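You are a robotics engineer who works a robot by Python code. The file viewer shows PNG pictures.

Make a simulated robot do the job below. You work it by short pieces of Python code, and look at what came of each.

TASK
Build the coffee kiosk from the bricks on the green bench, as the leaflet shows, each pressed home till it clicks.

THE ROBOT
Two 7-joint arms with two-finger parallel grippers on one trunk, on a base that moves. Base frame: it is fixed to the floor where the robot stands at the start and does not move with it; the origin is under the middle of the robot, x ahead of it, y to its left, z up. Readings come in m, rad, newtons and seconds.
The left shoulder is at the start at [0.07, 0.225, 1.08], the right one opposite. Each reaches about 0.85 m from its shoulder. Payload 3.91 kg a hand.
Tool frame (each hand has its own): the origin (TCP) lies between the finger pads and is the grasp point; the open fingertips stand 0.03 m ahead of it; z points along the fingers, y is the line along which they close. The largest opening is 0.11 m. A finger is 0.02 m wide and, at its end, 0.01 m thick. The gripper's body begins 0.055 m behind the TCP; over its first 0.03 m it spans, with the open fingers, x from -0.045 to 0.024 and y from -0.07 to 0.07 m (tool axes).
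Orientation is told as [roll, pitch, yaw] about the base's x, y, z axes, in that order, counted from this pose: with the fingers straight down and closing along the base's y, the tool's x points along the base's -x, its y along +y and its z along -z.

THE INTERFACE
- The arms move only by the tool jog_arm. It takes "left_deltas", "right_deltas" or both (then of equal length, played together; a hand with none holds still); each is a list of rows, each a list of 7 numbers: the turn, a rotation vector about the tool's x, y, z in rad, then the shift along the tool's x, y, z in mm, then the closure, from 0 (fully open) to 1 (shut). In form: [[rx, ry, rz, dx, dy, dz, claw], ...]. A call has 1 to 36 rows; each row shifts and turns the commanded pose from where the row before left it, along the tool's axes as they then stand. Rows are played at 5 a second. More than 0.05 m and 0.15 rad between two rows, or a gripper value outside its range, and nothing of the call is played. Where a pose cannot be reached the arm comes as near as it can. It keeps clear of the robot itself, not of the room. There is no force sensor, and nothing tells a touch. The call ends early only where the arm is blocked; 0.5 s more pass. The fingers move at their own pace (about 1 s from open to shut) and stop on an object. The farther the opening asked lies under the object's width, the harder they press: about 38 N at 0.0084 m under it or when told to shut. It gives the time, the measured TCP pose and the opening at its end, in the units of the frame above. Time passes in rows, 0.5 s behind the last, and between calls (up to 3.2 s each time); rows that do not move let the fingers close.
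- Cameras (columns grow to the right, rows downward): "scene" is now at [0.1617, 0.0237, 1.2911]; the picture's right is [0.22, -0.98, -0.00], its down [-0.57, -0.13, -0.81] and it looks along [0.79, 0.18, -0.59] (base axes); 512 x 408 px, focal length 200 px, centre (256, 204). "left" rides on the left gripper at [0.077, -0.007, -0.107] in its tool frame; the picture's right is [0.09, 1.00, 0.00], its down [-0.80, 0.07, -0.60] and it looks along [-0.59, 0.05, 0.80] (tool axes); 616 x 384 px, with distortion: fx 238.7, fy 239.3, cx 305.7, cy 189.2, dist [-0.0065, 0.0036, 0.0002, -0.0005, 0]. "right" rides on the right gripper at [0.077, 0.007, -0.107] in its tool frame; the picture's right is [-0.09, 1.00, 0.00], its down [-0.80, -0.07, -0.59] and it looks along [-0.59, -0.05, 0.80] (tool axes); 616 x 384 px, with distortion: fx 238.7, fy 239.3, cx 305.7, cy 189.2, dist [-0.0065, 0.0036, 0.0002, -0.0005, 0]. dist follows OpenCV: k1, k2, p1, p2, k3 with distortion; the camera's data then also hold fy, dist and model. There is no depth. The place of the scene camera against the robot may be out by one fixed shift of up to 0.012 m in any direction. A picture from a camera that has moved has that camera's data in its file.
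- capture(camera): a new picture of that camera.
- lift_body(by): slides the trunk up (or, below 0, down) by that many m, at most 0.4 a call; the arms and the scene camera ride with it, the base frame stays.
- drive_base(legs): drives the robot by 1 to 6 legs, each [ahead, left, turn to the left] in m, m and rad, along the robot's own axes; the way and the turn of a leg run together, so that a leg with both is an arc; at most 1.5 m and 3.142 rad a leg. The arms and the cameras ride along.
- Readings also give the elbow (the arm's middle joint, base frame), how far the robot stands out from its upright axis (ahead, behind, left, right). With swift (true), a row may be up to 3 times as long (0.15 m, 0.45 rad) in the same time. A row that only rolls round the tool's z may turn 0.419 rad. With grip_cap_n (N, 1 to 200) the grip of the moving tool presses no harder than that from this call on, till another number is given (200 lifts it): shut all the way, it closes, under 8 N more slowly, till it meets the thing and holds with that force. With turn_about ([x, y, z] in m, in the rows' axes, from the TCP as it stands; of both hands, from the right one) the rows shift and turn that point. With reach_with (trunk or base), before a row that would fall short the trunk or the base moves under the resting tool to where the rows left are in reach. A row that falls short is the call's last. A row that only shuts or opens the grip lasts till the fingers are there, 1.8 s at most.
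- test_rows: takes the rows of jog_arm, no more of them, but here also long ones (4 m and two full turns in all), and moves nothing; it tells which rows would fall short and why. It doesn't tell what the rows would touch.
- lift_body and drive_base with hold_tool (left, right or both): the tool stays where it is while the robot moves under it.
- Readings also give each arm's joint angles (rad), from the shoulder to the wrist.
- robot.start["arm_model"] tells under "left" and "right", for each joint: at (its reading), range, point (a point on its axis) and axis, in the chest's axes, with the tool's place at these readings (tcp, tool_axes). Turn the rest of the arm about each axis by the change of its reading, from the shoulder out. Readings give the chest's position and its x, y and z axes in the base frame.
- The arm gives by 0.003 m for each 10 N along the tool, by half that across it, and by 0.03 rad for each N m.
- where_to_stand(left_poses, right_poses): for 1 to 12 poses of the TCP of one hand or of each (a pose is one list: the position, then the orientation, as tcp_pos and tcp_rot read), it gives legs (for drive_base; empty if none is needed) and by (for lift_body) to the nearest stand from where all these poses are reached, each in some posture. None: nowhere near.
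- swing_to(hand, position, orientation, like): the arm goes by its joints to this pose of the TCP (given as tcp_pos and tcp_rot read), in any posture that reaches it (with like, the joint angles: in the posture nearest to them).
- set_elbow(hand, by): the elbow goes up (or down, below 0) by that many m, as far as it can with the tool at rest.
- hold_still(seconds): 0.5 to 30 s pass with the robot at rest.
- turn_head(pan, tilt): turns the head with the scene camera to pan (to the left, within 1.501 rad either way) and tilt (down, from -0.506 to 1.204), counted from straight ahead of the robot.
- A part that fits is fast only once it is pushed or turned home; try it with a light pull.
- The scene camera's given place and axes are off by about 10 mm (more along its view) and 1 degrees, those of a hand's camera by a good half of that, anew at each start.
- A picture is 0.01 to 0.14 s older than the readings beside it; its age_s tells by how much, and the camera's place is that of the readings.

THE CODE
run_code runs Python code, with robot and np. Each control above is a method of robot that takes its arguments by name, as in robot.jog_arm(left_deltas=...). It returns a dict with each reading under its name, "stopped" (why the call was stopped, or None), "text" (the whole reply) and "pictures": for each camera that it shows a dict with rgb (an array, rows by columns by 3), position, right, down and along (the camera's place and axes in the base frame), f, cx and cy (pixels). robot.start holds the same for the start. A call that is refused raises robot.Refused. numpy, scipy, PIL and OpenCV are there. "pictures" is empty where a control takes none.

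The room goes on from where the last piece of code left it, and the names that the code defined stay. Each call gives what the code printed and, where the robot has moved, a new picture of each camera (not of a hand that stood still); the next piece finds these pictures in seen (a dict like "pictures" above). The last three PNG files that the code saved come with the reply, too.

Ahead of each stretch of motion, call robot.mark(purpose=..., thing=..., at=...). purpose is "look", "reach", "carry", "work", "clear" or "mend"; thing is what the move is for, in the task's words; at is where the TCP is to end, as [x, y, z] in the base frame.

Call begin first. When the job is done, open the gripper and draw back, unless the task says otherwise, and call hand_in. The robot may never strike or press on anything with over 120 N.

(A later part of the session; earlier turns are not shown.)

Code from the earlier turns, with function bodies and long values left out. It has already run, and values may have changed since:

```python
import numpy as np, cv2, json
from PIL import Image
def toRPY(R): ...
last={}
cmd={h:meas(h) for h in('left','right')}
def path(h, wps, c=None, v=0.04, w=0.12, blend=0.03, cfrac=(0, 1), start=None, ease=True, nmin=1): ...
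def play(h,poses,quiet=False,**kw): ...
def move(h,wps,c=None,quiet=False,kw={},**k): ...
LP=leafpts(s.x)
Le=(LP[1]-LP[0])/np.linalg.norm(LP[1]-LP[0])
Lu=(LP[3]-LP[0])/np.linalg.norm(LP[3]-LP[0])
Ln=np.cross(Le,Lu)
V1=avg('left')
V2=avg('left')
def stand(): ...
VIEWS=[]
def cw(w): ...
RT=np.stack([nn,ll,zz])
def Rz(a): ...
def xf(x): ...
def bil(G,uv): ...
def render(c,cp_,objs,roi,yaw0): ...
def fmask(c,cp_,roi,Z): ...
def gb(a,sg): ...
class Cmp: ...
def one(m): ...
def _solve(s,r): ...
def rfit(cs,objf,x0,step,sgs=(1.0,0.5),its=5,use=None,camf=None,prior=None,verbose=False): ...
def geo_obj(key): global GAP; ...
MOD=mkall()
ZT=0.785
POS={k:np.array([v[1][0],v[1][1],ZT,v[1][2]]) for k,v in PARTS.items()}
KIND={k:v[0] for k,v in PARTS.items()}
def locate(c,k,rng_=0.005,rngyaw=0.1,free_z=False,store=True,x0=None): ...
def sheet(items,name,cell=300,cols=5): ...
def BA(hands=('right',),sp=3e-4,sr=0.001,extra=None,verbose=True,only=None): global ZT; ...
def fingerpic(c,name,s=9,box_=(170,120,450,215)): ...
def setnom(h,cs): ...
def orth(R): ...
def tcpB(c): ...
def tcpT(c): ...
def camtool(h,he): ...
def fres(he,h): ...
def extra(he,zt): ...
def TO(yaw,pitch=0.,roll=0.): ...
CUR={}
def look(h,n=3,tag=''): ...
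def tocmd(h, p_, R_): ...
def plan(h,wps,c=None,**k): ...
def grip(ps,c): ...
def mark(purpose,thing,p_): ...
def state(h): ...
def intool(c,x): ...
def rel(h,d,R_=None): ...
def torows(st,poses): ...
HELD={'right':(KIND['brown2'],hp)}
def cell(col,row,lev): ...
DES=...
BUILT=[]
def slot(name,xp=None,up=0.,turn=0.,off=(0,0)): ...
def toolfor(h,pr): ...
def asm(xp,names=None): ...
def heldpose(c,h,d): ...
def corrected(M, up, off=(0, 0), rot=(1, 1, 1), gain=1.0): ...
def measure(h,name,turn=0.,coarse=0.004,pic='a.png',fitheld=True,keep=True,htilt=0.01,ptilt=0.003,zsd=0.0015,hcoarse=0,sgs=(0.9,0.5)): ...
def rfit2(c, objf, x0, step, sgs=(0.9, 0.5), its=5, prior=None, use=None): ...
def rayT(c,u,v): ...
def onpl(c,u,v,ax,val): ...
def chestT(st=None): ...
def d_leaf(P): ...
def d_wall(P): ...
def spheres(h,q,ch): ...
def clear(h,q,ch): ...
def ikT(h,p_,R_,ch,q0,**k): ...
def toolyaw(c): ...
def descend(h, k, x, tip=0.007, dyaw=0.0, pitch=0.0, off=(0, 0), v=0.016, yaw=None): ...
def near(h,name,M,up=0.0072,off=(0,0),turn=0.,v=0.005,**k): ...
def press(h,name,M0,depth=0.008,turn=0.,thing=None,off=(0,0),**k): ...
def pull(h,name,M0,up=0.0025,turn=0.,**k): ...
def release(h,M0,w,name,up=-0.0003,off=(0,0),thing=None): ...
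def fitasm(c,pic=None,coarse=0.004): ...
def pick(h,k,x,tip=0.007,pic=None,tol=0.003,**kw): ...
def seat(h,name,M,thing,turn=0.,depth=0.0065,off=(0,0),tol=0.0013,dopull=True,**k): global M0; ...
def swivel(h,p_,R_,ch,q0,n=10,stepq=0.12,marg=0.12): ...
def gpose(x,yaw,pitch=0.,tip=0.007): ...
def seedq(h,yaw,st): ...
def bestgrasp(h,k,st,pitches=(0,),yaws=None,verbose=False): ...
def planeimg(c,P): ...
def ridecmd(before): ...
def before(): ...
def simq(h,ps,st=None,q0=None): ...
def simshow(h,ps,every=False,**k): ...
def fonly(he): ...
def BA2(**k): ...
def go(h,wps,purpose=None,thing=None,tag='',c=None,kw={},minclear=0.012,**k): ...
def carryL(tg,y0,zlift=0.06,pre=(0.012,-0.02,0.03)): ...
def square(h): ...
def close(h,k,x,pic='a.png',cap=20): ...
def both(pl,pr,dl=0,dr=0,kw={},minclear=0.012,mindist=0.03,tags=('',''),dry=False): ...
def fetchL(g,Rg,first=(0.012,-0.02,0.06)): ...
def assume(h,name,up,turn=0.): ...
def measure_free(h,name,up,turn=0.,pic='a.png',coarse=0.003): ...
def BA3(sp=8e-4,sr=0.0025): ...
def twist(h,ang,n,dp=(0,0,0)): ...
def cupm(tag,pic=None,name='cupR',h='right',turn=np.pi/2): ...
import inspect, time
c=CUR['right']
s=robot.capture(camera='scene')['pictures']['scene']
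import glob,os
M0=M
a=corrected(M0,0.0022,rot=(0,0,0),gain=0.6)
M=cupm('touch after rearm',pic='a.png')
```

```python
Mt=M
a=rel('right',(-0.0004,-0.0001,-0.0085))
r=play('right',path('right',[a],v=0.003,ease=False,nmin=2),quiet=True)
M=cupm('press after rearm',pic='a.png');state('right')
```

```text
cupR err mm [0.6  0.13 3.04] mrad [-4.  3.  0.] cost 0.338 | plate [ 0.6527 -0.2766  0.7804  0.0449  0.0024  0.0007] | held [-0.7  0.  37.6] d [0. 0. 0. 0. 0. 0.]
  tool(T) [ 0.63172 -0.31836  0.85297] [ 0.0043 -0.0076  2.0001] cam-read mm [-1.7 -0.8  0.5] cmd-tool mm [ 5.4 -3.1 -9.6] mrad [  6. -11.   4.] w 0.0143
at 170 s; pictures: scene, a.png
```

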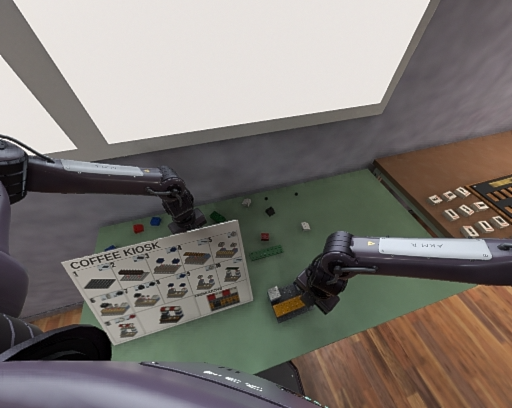

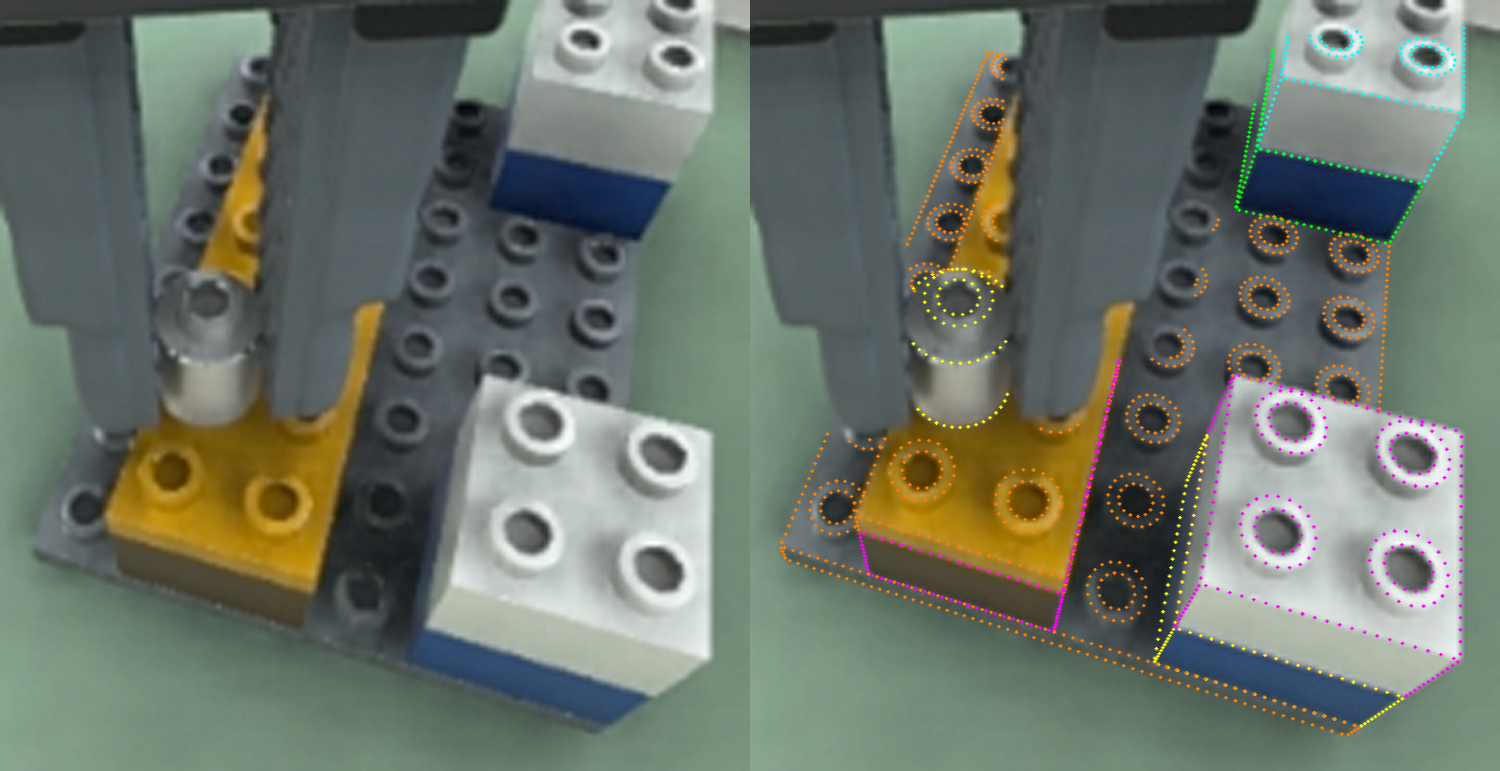

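```python
print(LP,Le,Lu,Ln)
wd=np.linalg.norm(LP[1]-LP[0]);print(wd)
for n,v in (('a.png',V1),('b.png',V2)):
    im=v['rgb'];im=cv2.resize(im,None,fx=2.5,fy=2.5,interpolation=cv2.INTER_CUBIC);Image.fromarray(im[::-1,::-1]).save(n)
```

```text
[[0.55269 0.50642 0.78083]
 [0.7059  0.10732 0.78083]
 [0.83425 0.15659 1.05617]
 [0.68103 0.55569 1.05617]] [ 0.3584  -0.93357  0.     ] [0.41703 0.1601  0.89468] [-0.83525 -0.32065  0.4467 ]
0.4274997013878624
at 170 s; pictures: a.png, b.png
```

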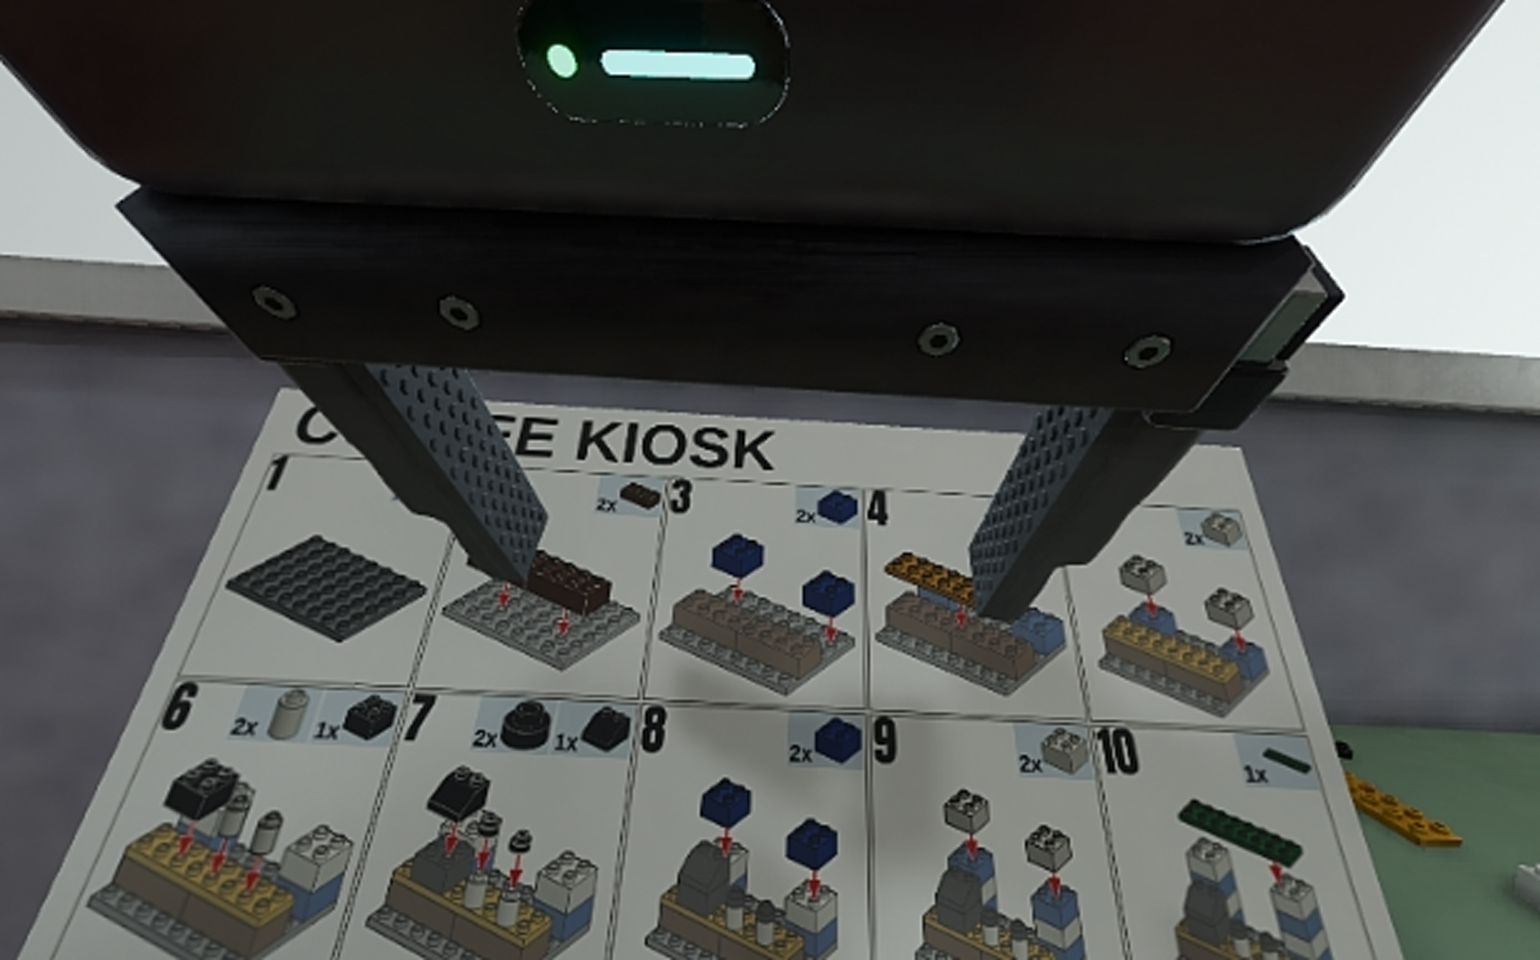

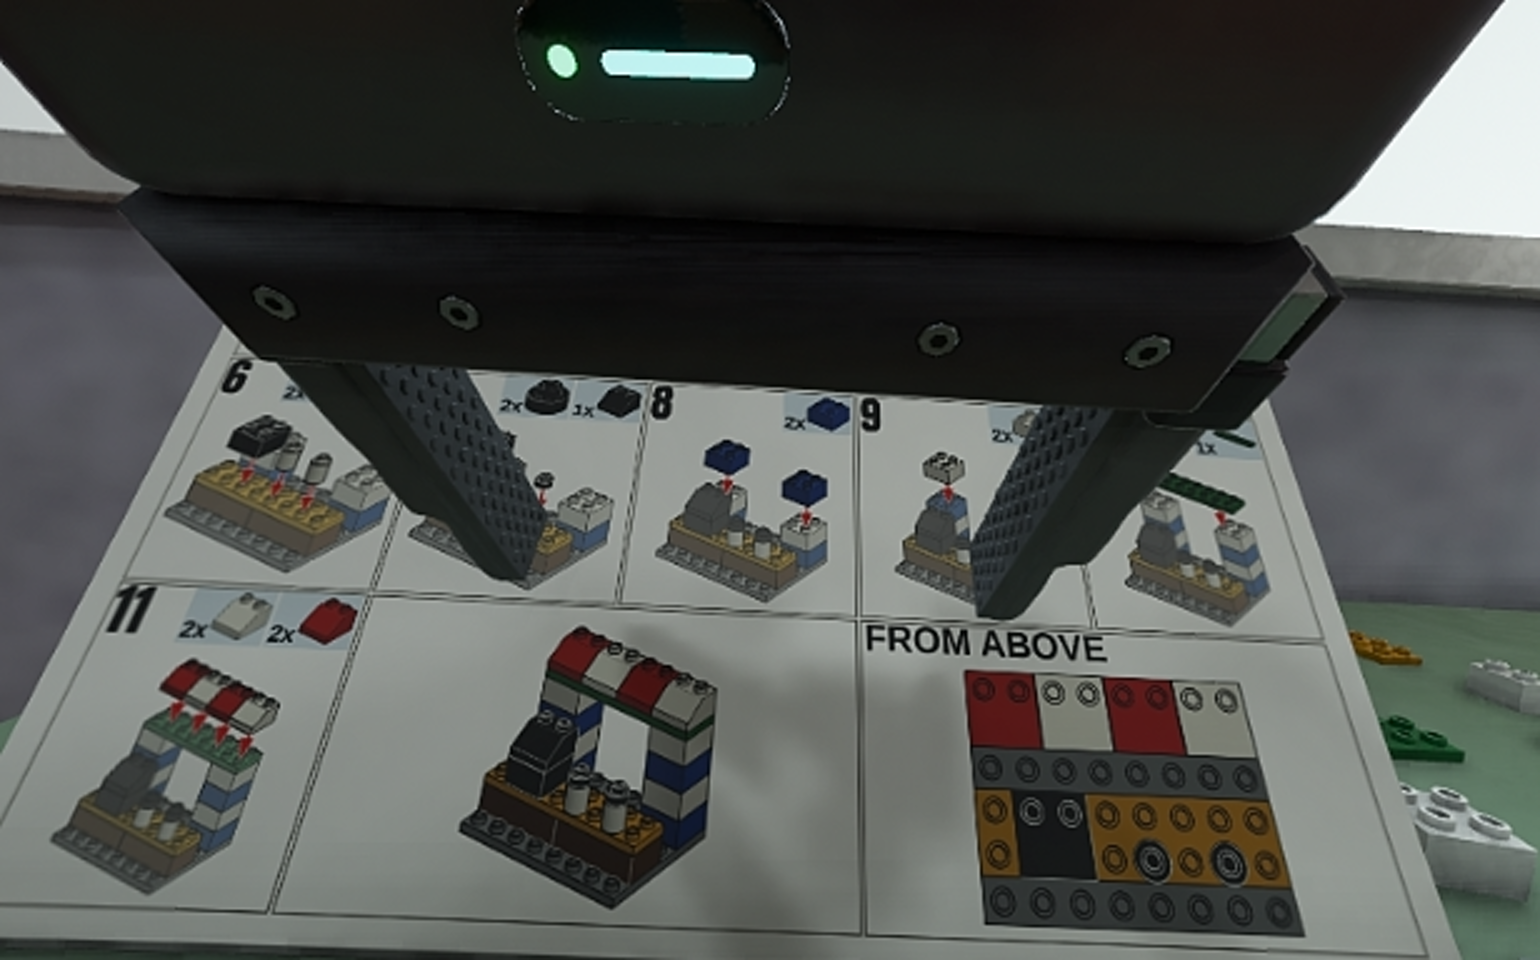

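```python
ims=[cv2.resize(VIEWS[i]['rgb'],None,fx=1.25,fy=1.25,interpolation=cv2.INTER_CUBIC)[::-1,::-1] for i in (60,61,62,73)]
Image.fromarray(np.concatenate([np.concatenate(ims[:2],1),np.concatenate(ims[2:],1)])).save('a.png')
```

```text
at 170 s; pictures: a.png
```

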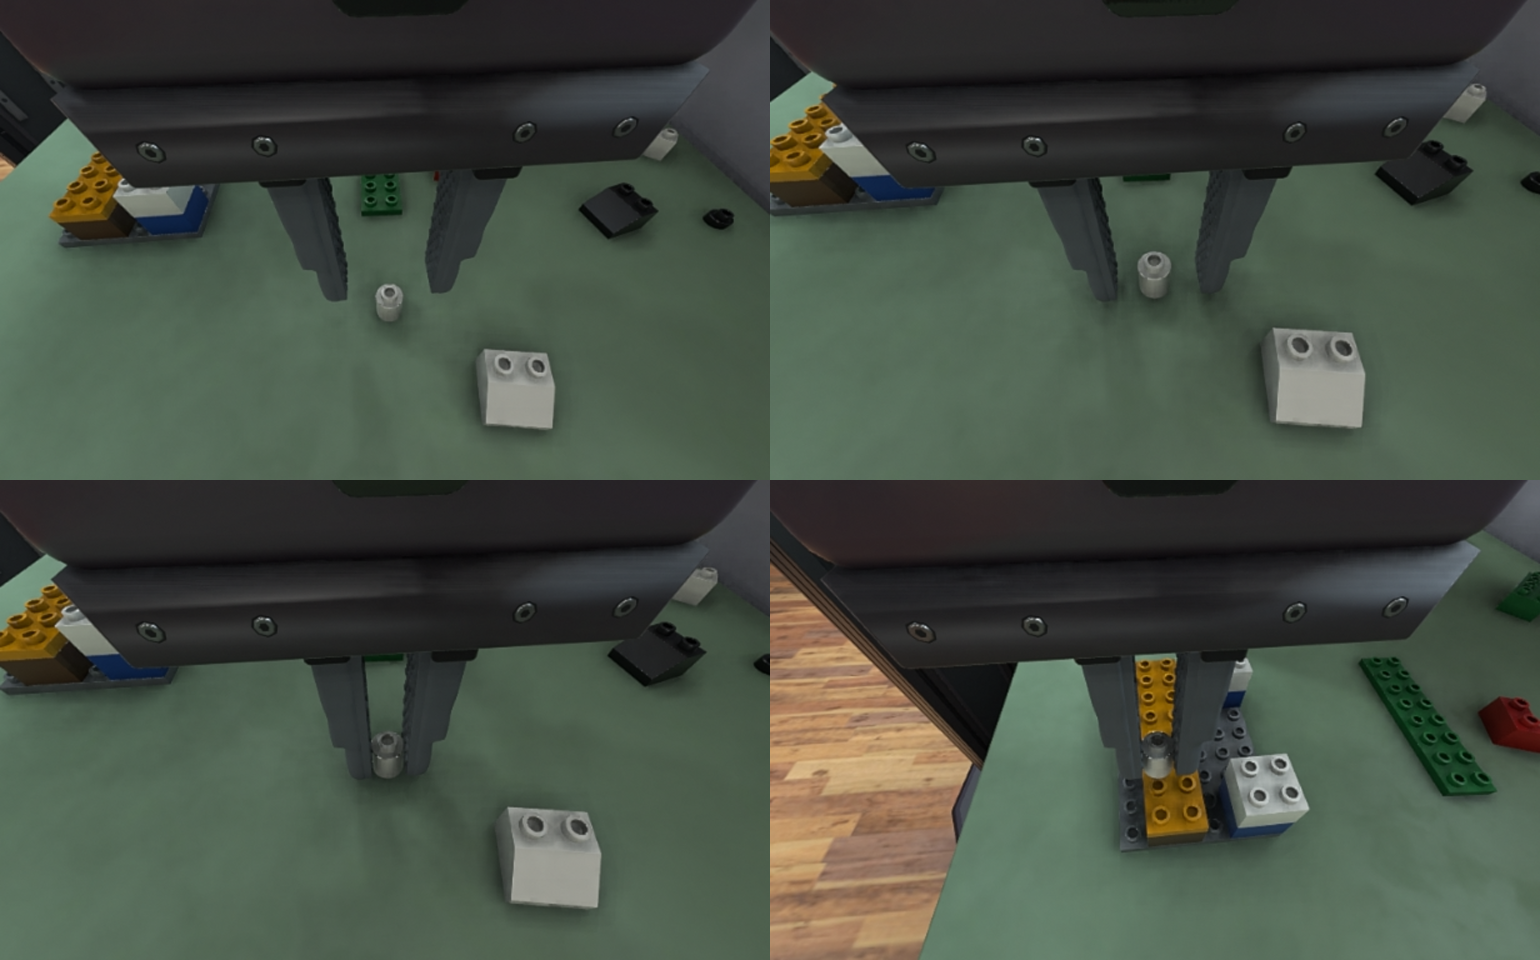

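```python
for i in (60,61,62):
    c=VIEWS[i];tp,tR=tcpT(c)
    for k in ('ws1','ks','cup1'):
        x,cost=locate(c,k,0.003,0.03,free_z=True,store=False)
        print(i,k,x.round(4),cost,'below tcp mm',round((tp[2]-x[2])*1000,2),'in tool',(intool(c,x)[0]*1000).round(1))
    print(toRPY(tR))
```

```text
60 ws1 [ 0.8965 -0.4484  0.7779  1.4458] 0.271 below tcp mm 75.01 in tool [ 49.2 -60.5  75.2]
60 ks [ 1.0118 -0.3327  0.7781  0.2831] 0.238 below tcp mm 74.77 in tool [ -63.9 -178.3   75.7]
60 cup1 [ 0.8362 -0.3964  0.7755  0.    ] 0.22 below tcp mm 77.36 in tool [-4.2 -1.3 77.4]
[-0.00427 -0.00231  1.59311]
61 ws1 [ 0.8952 -0.4482  0.779   1.4475] 0.333 below tcp mm 37.6 in tool [ 51.6 -57.8  38. ]
61 ks [ 1.0095 -0.3332  0.7799  0.2828] 0.219 below tcp mm 36.73 in tool [ -61.  -174.5   36.2]
61 cup1 [ 0.8348 -0.3965  0.7776  0.    ] 0.243 below tcp mm 38.99 in tool [-1.4  1.5 39. ]
[0.00006 0.00857 1.59161]
62 ws1 [ 0.8963 -0.4477  0.7782  1.4506] 0.347 below tcp mm 37.64 in tool [ 51.9 -59.5  37.1]
62 ks [ 1.0109 -0.3325  0.7785  0.2823] 0.212 below tcp mm 37.38 in tool [ -60.4 -176.9   37.2]
62 cup1 [ 0.8355 -0.3971  0.7788  0.    ] 0.38 below tcp mm 37.02 in tool [-0.2  0.  37. ]
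[ 0.0036  -0.00704  1.59549]
at 170 s; pictures: none, as the robot has not moved
```

```python
sv=(dict(CUR),list(BUILT),POS['base'].copy(),dict(HELD))
def hist(i,name,built,up,xb):
    c=VIEWS[i];CUR['right']=c;BUILT[:]=built;POS['base']=np.array(xb,float);print(i,c['tag'],end=' ');x=measure_free('right',name,up,pic=None,coarse=0.004);tp,tR=tcpT(c)
    Rp=xf(x[:6])[1];print('     tool rel plate mm',(Rp.T@(tp-slot(name,x[:6])[0])*1000).round(2),'cmd-tool',(RT@(c['cmd'][0]-tcpB(c)[0])*1000).round(1) if 'cmd' in c else '');return x
try:
    xb=[0.652,-0.252,0.7792,0.05]
    for i,up in ((8,0.007),(9,0.003),(10,0)): xb=hist(i,'brownR',[],up,xb)[:4]
    xb=[0.652,-0.269,0.7792,0.045]
    for i,up in ((47,0.007),(48,0.003),(49,0.003),(50,0.003),(51,0)): xb=hist(i,'orange',['brownR','brownL','blueR1','blueL1'],up,xb)[:4]
finally:
    CUR.update(sv[0]);BUILT[:]=sv[1];POS['base']=sv[2];HELD.update(sv[3])
```

```text
8 near brownR brownR free: off mm [0.2  0.   6.94] yaw,tilts mrad [1. 9. 3.] cost 0.458 plate [ 0.6536 -0.2521  0.7796  0.024   0.0002 -0.0005]
     tool rel plate mm [ 0.36  1.42 42.81] cmd-tool [2.9 0.3 1.5]
9 press1 brownR free: off mm [-0.05 -0.1   3.27] yaw,tilts mrad [-0. -1. -1.] cost 0.445 plate [ 0.6521 -0.2508  0.7782  0.0266 -0.0004 -0.001 ]
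     tool rel plate mm [-0.05  1.73 39.11] cmd-tool [ 4.6 -1.3 -2.3]
10 press2 brownR free: off mm [-0.03  0.22  0.  ] yaw,tilts mrad [-0.  7. -1.] cost 0.454 plate [ 0.652  -0.2509  0.7796  0.0236  0.0007 -0.0005]
     tool rel plate mm [ 0.    1.63 36.15] cmd-tool [ 4.6 -1.1 -5.2]
47 near orange orange free: off mm [-0.59  0.18  7.86] yaw,tilts mrad [-1.  4. -3.] cost 0.407 plate [ 0.6542 -0.2691  0.7793  0.0262 -0.0002 -0.0004]
     tool rel plate mm [-0.6   0.49 38.94] cmd-tool [ 5.2 -3.9  1. ]
48 press orange orange free: off mm [0.09 0.03 3.1 ] yaw,tilts mrad [ 0. -2. -3.] cost 0.403 plate [ 0.6545 -0.2702  0.7794  0.026   0.0001 -0.0009]
     tool rel plate mm [ 0.09  0.53 33.98] cmd-tool [  4.9  -3.  -11.1]
49 press orange orange free: off mm [0.03 0.04 2.85] yaw,tilts mrad [ 1. -3. -1.] cost 0.388 plate [ 0.653  -0.27    0.78    0.0248  0.0006 -0.0013]
     tool rel plate mm [ 0.07  0.77 31.39] cmd-tool [  6.4  -3.4 -13.6]
50 over orange orange free: off mm [0.1  0.05 2.89] yaw,tilts mrad [ 1. -4.  3.] cost 0.379 plate [ 0.6533 -0.2727  0.7793  0.0236 -0.0003 -0.0005]
     tool rel plate mm [ 0.65  0.46 49.84] cmd-tool [ 5.5 -0.4  0.7]
51 top press orange free: off mm [0.14 0.02 0.22] yaw,tilts mrad [-0.  2.  2.] cost 0.363 plate [ 0.6524 -0.2714  0.7794  0.0244 -0.     -0.0012]
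     tool rel plate mm [ 1.26  0.43 40.06] cmd-tool [ 5.2 -2.2  0.9]
at 170 s; pictures: none, as the robot has not moved
```

```python
h='right'
ZC=cmd[h][0][2]+0.0095   # commanded height at first contact
def peck(ang,dxy=(0,0),up=0.002,down=0.0035):
    p0,R0_=cmd[h];hp=HELD[h][1][0];ctr=p0+R0_@hp;dR=Rz(ang);p1=ctr+dR@(p0-ctr)+RT.T@np.r_[dxy,0];R1=dR@R0_
    at=lambda p_,z:np.array([p_[0],p_[1],z])
    ps=[(at(p0,ZC+up),R0_,1.0),(at((p0+p1)/2,ZC+up),Rz(ang/2)@R0_,1.0),(at(p1,ZC+up),R1,1.0),(at(p1,ZC),R1,1.0),(at(p1,ZC-down),R1,1.0)]
    r=play(h,ps,quiet=True);M=cupm('peck',pic='a.png');print('  yaw',round(toolyaw(CUR[h]),3),'cmd-tool',(RT@(cmd[h][0]-tcpB(CUR[h])[0])*1000).round(1),'t',last['time']);return M,r
mark('mend','white cup',toolfor('right',slot('cupR',turn=np.pi/2))[0])
dxy=np.zeros(2)
for i in range(3):
    yb=POS['base'][3];M,r=peck(0.16,dxy)
    if r['stopped'] or M['e'][2]<0.002 or abs(POS['base'][3]-yb)>0.02 or np.linalg.norm(M['e'][:2])<0.00015: break
    dxy=-0.7*(M['Rp']@M['e'])[:2]
```

```text
cupR err mm [-0.2   0.52  2.14] mrad [3. 2. 0.] cost 0.351 | plate [ 0.6534 -0.2762  0.7787  0.0485  0.0012  0.0007] | held [-0.7  0.  37.6] d [0. 0. 0. 0. 0. 0.]
  yaw 2.163 cmd-tool [ 5.5 -3.7 -1. ] t 170.7
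cupR err mm [-0.28  0.54  1.86] mrad [-1. -2.  0.] cost 0.346 | plate [ 0.6511 -0.2765  0.7782  0.0796  0.0021  0.0004] | held [-0.7 -0.  37.6] d [0. 0. 0. 0. 0. 0.]
  yaw 2.322 cmd-tool [ 7.  -3.2 -0.2] t 171.9
at 172 s; pictures: scene, right, a.png
```

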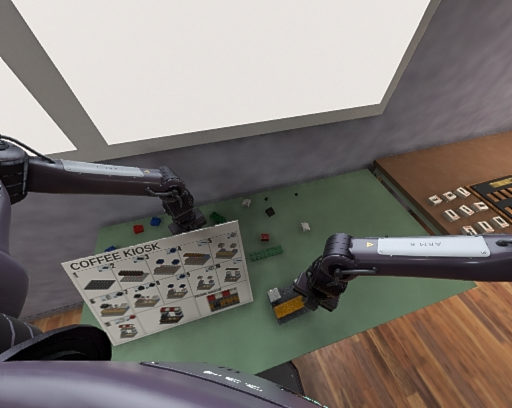

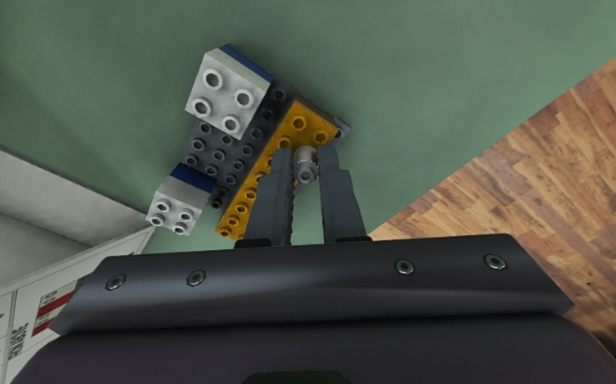

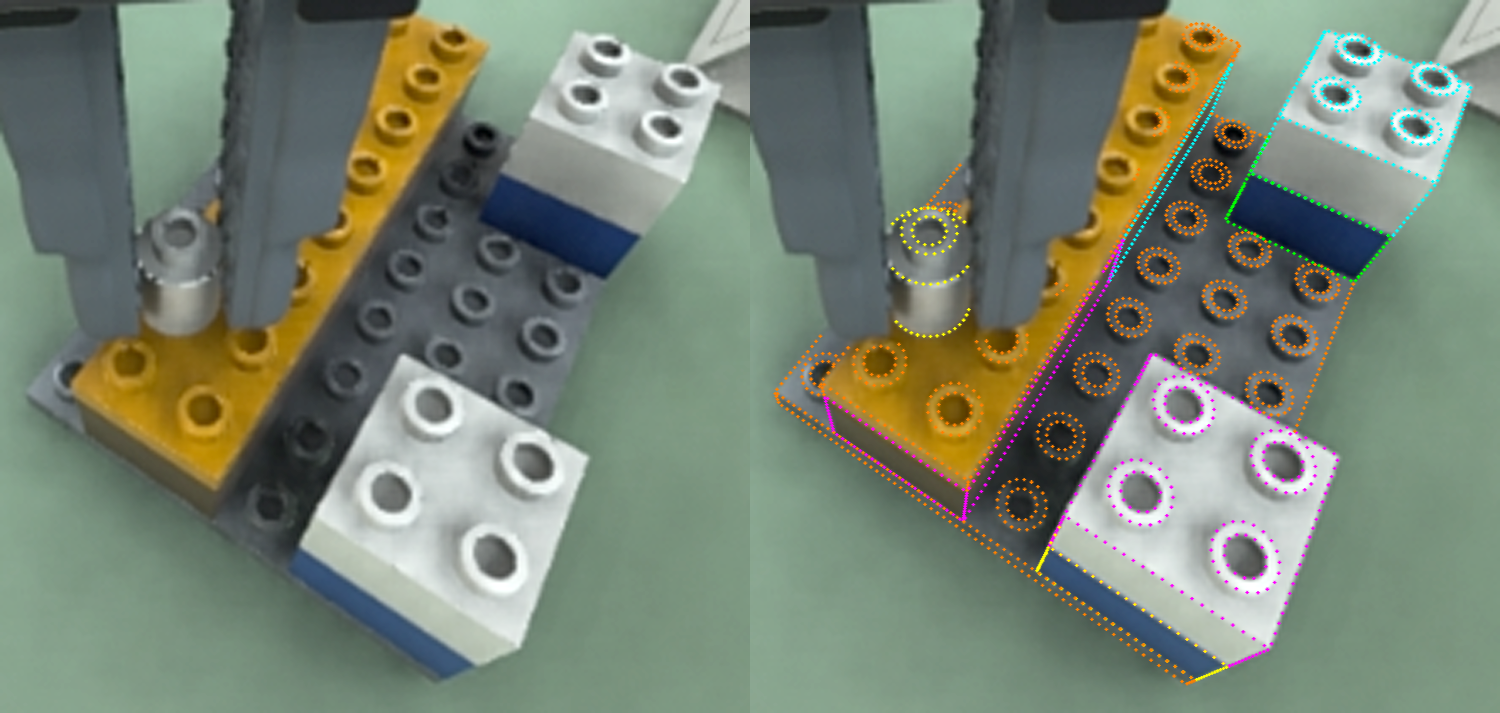

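```python
mark('work','white cup',toolfor('right',slot('cupR',turn=np.pi/2))[0])
Mc=M
r=play('right',path('right',[rel('right',(0,0,-0.0065))],v=0.003,ease=False,nmin=2),quiet=True)
M=cupm('press cup home',pic='a.png');state('right')
```

```text
cupR err mm [-0.3   0.62 -1.08] mrad [-6. -3.  0.] cost 0.357 | plate [ 0.6513 -0.2769  0.78    0.0822  0.0066  0.002 ] | held [-0.7 -0.  37.6] d [0. 0. 0. 0. 0. 0.]
  tool(T) [ 0.63098 -0.31906  0.84827] [-0.0019 -0.007   2.3253] cam-read mm [-2.2 -1.3 -0.5] cmd-tool mm [ 6.6 -2.7 -5.4] mrad [ 6. -3. -2.] w 0.0143
at 173 s; pictures: scene, a.png
```

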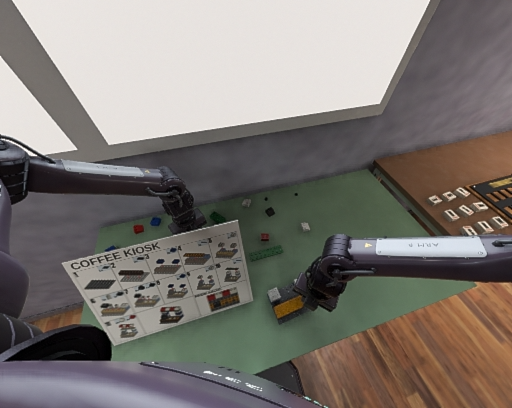

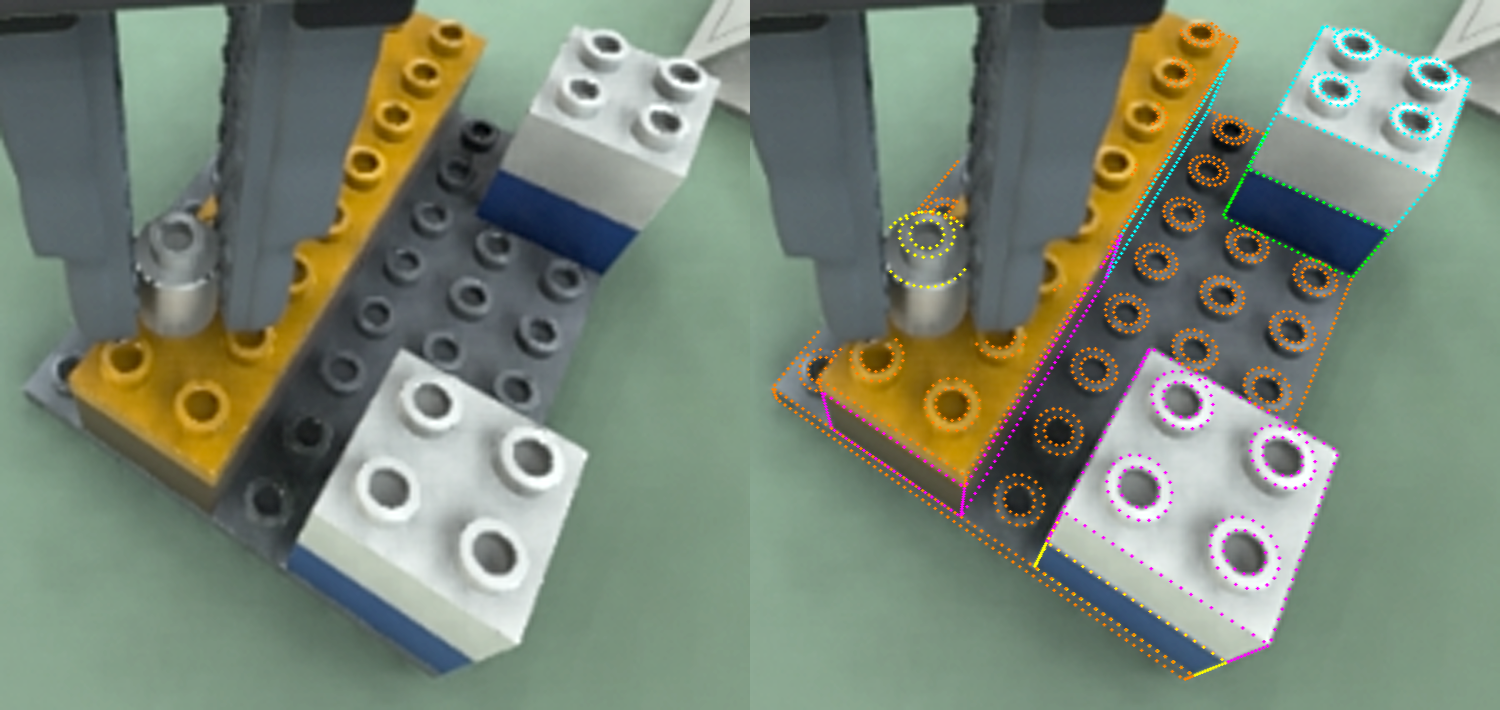

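```python
assume('right','cupR',0,turn=np.pi/2);print(HELD['right'][1][0]*1000)
sv=(CUR['right'],POS['base'].copy(),HELD['right'])
for i,xb in ((76,[0.653,-0.2765,0.7795,0.03]),(78,None),(81,None),(88,[0.653,-0.2765,0.78,0.045]),(90,None)):
    CUR['right']=VIEWS[i]
    if xb: POS['base']=np.array(xb)
    print(i,end=' ');measure('right','cupR',turn=np.pi/2,coarse=0.004,fitheld=False,pic=None)
CUR['right'],POS['base'],HELD['right']=sv
Mh=measure('right','cupR',turn=np.pi/2,coarse=0.002,fitheld=False,pic=None)
z0=tcpT(CUR['right'])[0][2]
r=move('right',[rel('right',(0,0,0.0054+0.0008+0.0022))],v=0.006,quiet=True);look('right',tag='pull cupR')
M=measure('right','cupR',turn=np.pi/2,coarse=0.002,zsd=0.003,keep=False,fitheld=False,pic='a.png',ptilt=0.01);print('rose',(tcpT(CUR['right'])[0][2]-z0)*1000);state('right')
```

```text
[-0.19097  0.05206 36.28645]
76 cupR err mm [1.05 0.49 4.71] mrad [-4.  5.  0.] cost 0.353 | plate [ 0.6526 -0.2786  0.7806  0.0486  0.0009  0.0003] | held [-0.2  0.1 36.3] d [0. 0. 0. 0. 0. 0.]
78 cupR err mm [ 0.2  -0.64  4.57] mrad [-1.  3.  0.] cost 0.352 | plate [ 0.6539 -0.2773  0.779   0.0493  0.0014  0.0009] | held [-0.2  0.1 36.3] d [0. 0. 0. 0. 0. 0.]
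81 cupR err mm [-0.86 -0.84  4.41] mrad [-1.  1.  0.] cost 0.336 | plate [ 0.6538 -0.2775  0.7798  0.0489  0.0017  0.    ] | held [-0.2  0.1 36.3] d [0. 0. 0. 0. 0. 0.]
88 cupR err mm [ 0.66 -0.24  4.49] mrad [-4.  3.  0.] cost 0.336 | plate [ 0.6532 -0.2765  0.7809  0.0465  0.0017  0.0006] | held [-0.2  0.1 36.3] d [0. 0. 0. 0. 0. 0.]
90 cupR err mm [0.   0.09 3.45] mrad [2. 4. 0.] cost 0.351 | plate [ 0.6534 -0.2762  0.7787  0.0485  0.0011  0.0007] | held [-0.2  0.1 36.3] d [0. 0. 0. 0. 0. 0.]
cupR err mm [-0.04  0.22  0.21] mrad [-7. -2.  0.] cost 0.358 | plate [ 0.6513 -0.2769  0.78    0.0822  0.0065  0.0021] | held [-0.2  0.1 36.3] d [0. 0. 0. 0. 0. 0.]
cupR err mm [-0.09  0.16  0.5 ] mrad [ 17. -16.   0.] cost 0.339 | plate [ 0.6497 -0.2773  0.782   0.0787 -0.014   0.0183] | held [-0.2  0.1 36.3] d [0. 0. 0. 0. 0. 0.]
rose 3.4332963700359764
  tool(T) [ 0.62984 -0.31891  0.8517 ] [-0.0019 -0.0125  2.3227] cam-read mm [-2.4 -1.3 -0.7] cmd-tool mm [ 7.8 -2.8 -0.5] mrad [ 2. -7.  1.] w 0.0143
at 174 s; pictures: scene, right, a.png
```

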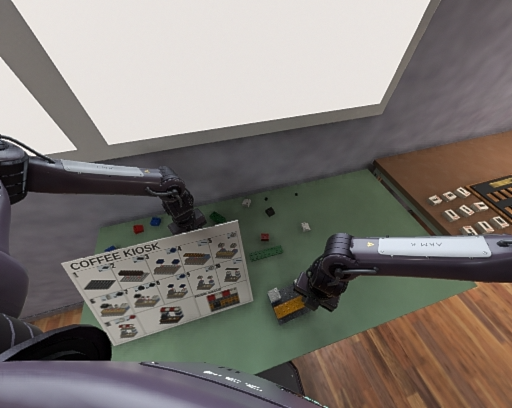

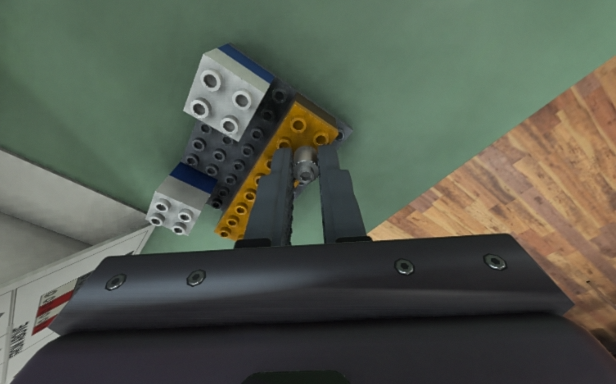

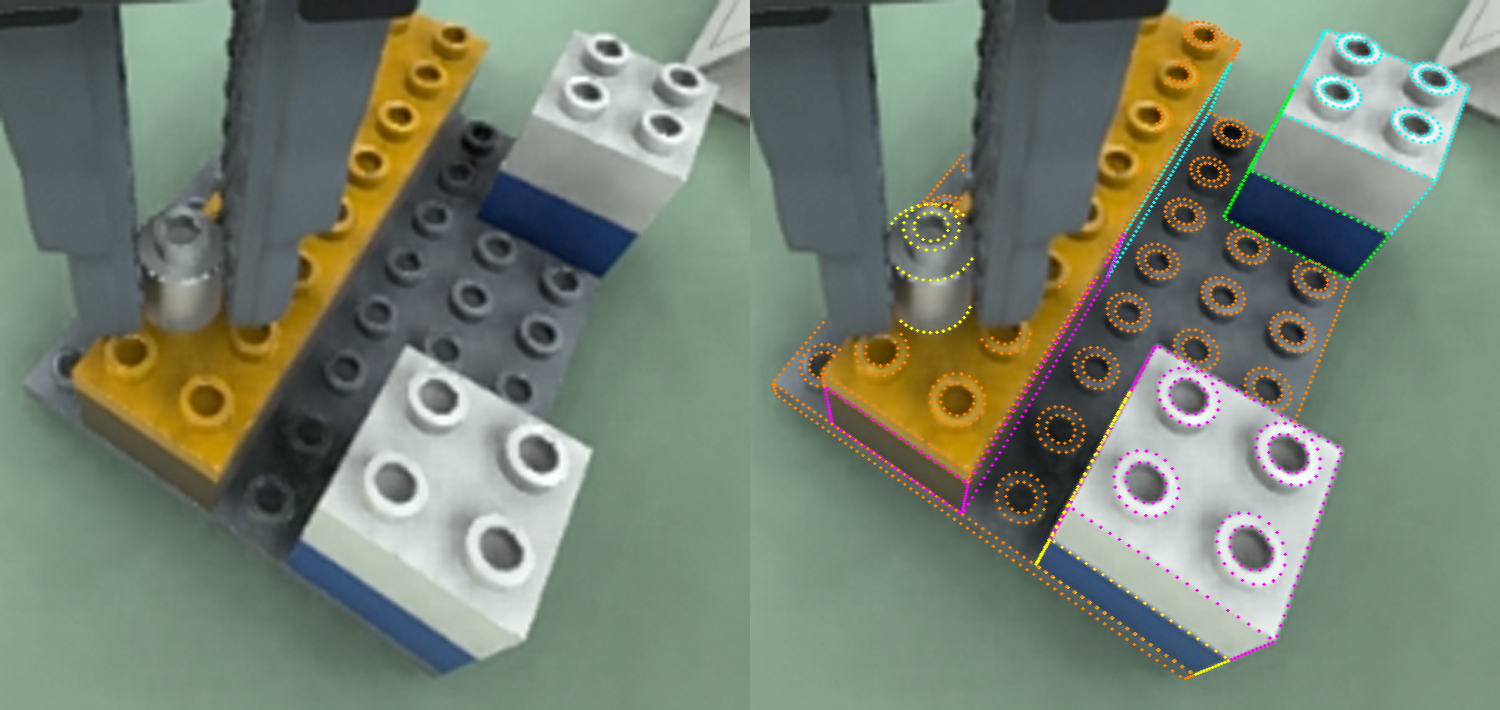

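```python
h='right'
mark('clear','white cup',tcpT(CUR[h])[0]+[0,0,0.04])
r=play(h,[(*rel(h,(0,0,-0.003)),1.0)],quiet=True)
r=play(h,[(*cmd[h],cw(0.026))],quiet=True);BUILT.append('cupR');HELD.pop(h);c=look(h,tag='rel cupR');print('w',c['w'],last['time'])
x=measure_free(h,'cupR',0.,pic='a.png')
sv=(dict(CUR),list(BUILT),POS['base'].copy())
order=['brownR','brownL','blueR1','blueL1','orange','whiteR1','whiteL1','cupR']
try:
  for name,k,ic,ih,xb in (('brownR','brown2',6,10,[0.652,-0.251,0.7796,0.024]),('brownL','brown1',15,18,[0.652,-0.251,0.7796,0.024]),('blueR1','blue1',23,26,[0.652,-0.251,0.7796,0.024]),('blueL1','blue3',39,42,[0.653,-0.268,0.7796,0.024]),('whiteR1','white1',54,57,[0.6524,-0.2714,0.7794,0.0244]),('whiteL1','white2',65,69,[0.653,-0.272,0.7794,0.03]),('cupR','cup1',62,92,[0.6513,-0.2769,0.78,0.08])):
    c=VIEWS[ic];x1,cost=locate(c,k,0.004,0.05,free_z=True,store=False);a=intool(c,x1)[0]
    c2=VIEWS[ih];BUILT[:]=order[:order.index(name)];POS['base']=np.array(xb);xp=fitasm(c2,coarse=0.005);tp,tR=tcpT(c2);b=tR.T@(slot(name,xp)[0]-tp)
    print(name,c['h'],'closed fit',(a*1000).round(2),'home',(b*1000).round(2),'diff',((a-b)*1000).round(2),'closed z vs ZT',round((x1[2]-ZT)*1000,1))
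finally:
    CUR.update(sv[0]);BUILT[:]=sv[1];POS['base']=sv[2]
```

```text
w 0.0263 175.3
cupR free: off mm [-0.08  0.12 -0.29] yaw,tilts mrad [0. 3. 3.] cost 0.353 plate [ 0.6514 -0.2765  0.7796  0.0806  0.0013 -0.0007]
assembly [ 0.652  -0.2509  0.7793  0.0255  0.0006 -0.0007] 0.72
brownR right closed fit [17.52  0.06 36.36] home [ 1.39 -0.03 36.45] diff [16.14  0.09 -0.09] closed z vs ZT 1.0
assembly [ 0.6523 -0.2538  0.7788  0.0214 -0.0002  0.0005] 0.514
brownL right closed fit [-0.49  0.08 37.09] home [-0.24  0.01 36.81] diff [-0.25  0.07  0.27] closed z vs ZT 0.6
assembly [ 0.654  -0.2547  0.7797  0.0297 -0.      0.0008] 0.703
blueR1 right closed fit [-0.74  0.09 37.87] home [  0.1  -15.74  36.67] diff [-0.84 15.83  1.2 ] closed z vs ZT -0.5
assembly [ 0.6559 -0.2704  0.781   0.0234 -0.0006  0.0009] 0.511
blueL1 left closed fit [ 0.74  0.18 38.31] home [ 1.33  0.01 37.61] diff [-0.59  0.17  0.7 ] closed z vs ZT -1.5
assembly [ 0.6535 -0.2696  0.7802  0.0287  0.0014 -0.0005] 0.565
whiteR1 right closed fit [ 0.59 -0.01 37.63] home [ 0.82  0.29 37.43] diff [-0.24 -0.3   0.2 ] closed z vs ZT 0.2
assembly [ 0.6522 -0.2706  0.7804  0.0323  0.0004  0.0027] 0.46
whiteL1 left closed fit [ 1.02  0.02 36.06] home [ 1.23  0.18 35.37] diff [-0.21 -0.15  0.69] closed z vs ZT 0.7
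assembly [ 0.6513 -0.2769  0.78    0.0822  0.0064  0.0022] 0.383
cupR right closed fit [-0.19  0.03 37.03] home [ 0.01  0.16 36.48] diff [-0.2  -0.13  0.55] closed z vs ZT -0.4
at 175 s; pictures: scene, right, a.png
```

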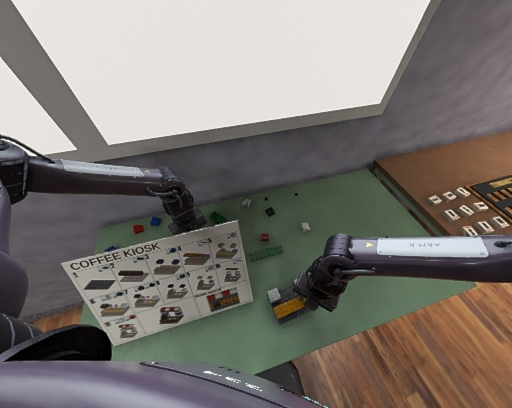

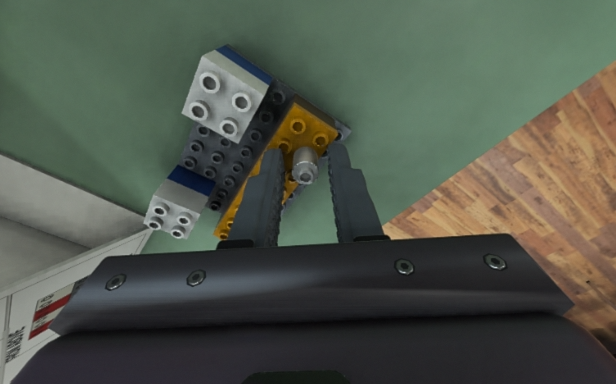

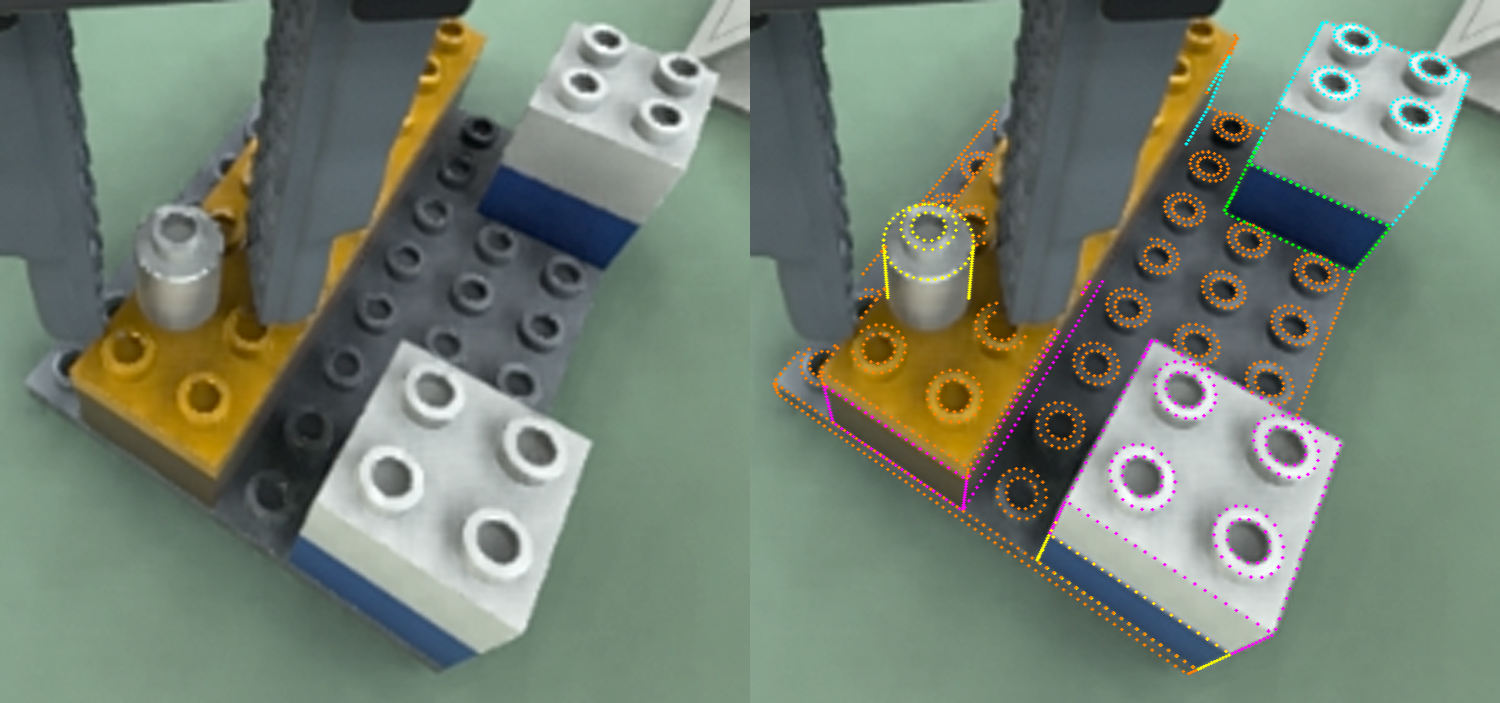

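```python
st=stand();print(st)
t0=time.time()
for h in ('left','right'):
  for k in ('ks','lid1','lid2','ws2','ws1','rs1','green'):
    x=POS[k];yaws=[0,-0.5,-1.0,0.5] if KIND[k]=='lid' else None
    for z in (st[3],1.22):
        res=bestgrasp(h,k,[*st[:3],z],pitches=(0,-0.3),yaws=yaws)
        print(h,k,round(z,2),[(round(r_[0],3),r_[1],r_[2]) for r_ in res[:5]])
print(time.time()-t0)
```

```text
[ 0.4015  -0.05096 -0.5935   1.3298 ]
left ks 1.33 [(np.float64(0.057), np.float64(-1.29), -0.3)]
left ks 1.22 [(np.float64(0.062), np.float64(-1.29), -0.3), (np.float64(0.034), np.float64(0.28), -0.3)]
left lid1 1.33 []
left lid1 1.22 [(np.float64(-0.013), -1.0, -0.3)]
left lid2 1.33 []
left lid2 1.22 []
left ws2 1.33 [(np.float64(-0.003), np.float64(-0.68), -0.3)]
left ws2 1.22 [(np.float64(-0.003), np.float64(-0.68), -0.3)]
left ws1 1.33 []
left ws1 1.22 [(np.float64(0.064), np.float64(-1.7), -0.3), (np.float64(0.04), np.float64(-0.12), -0.3)]
left rs1 1.33 [(np.float64(0.056), np.float64(2.83), 0), (np.float64(0.056), np.float64(-1.89), 0), (np.float64(0.056), np.float64(1.26), 0), (np.float64(0.055), np.float64(-0.31), 0), (np.float64(0.036), np.float64(-1.89), -0.3)]
left rs1 1.22 [(np.float64(0.07), np.float64(1.26), -0.3), (np.float64(0.058), np.float64(2.83), -0.3), (np.float64(0.048), np.float64(2.83), 0), (np.float64(0.048), np.float64(-1.89), 0), (np.float64(0.048), np.float64(1.26), 0)]
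left green 1.33 [(np.float64(0.075), np.float64(1.56), -0.3), (np.float64(0.045), np.float64(3.13), -0.3), (np.float64(0.041), np.float64(1.56), 0), (np.float64(0.023), np.float64(3.13), 0), (np.float64(0.014), np.float64(-1.59), 0)]
left green 1.22 [(np.float64(0.075), np.float64(1.56), -0.3), (np.float64(0.038), np.float64(1.56), 0), (np.float64(0.037), np.float64(3.13), -0.3), (np.float64(0.023), np.float64(3.13), 0), (np.float64(0.014), np.float64(-1.59), 0)]
right ks 1.33 []
right ks 1.22 []
right lid1 1.33 []
right lid1 1.22 []
right lid2 1.33 []
right lid2 1.22 []
right ws2 1.33 []
right ws2 1.22 []
right ws1 1.33 [(np.float64(0.215), np.float64(-0.12), -0.3)]
right ws1 1.22 [(np.float64(0.215), np.float64(-0.12), -0.3), (np.float64(0.182), np.float64(-0.12), 0), (np.float64(0.177), np.float64(-1.7), 0), (np.float64(0.175), np.float64(1.45), 0), (np.float64(0.137), np.float64(3.02), 0)]
right rs1 1.33 [(np.float64(0.037), np.float64(-0.31), -0.3)]
right rs1 1.22 [(np.float64(0.095), np.float64(1.26), -0.3), (np.float64(0.037), np.float64(-0.31), -0.3)]
right green 1.33 [(np.float64(0.074), np.float64(1.56), -0.3), (np.float64(0.041), np.float64(1.56), 0), (np.float64(0.034), np.float64(-0.02), 0), (np.float64(0.023), np.float64(3.13), 0), (np.float64(0.02), np.float64(-0.02), -0.3)]
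right green 1.22 [(np.float64(0.074), np.float64(1.56), -0.3), (np.float64(0.041), np.float64(1.56), 0), (np.float64(0.034), np.float64(-0.02), 0), (np.float64(0.023), np.float64(3.13), 0), (np.float64(0.02), np.float64(-0.02), -0.3)]
19.7861385345459
at 175 s; pictures: none, as the robot has not moved
```

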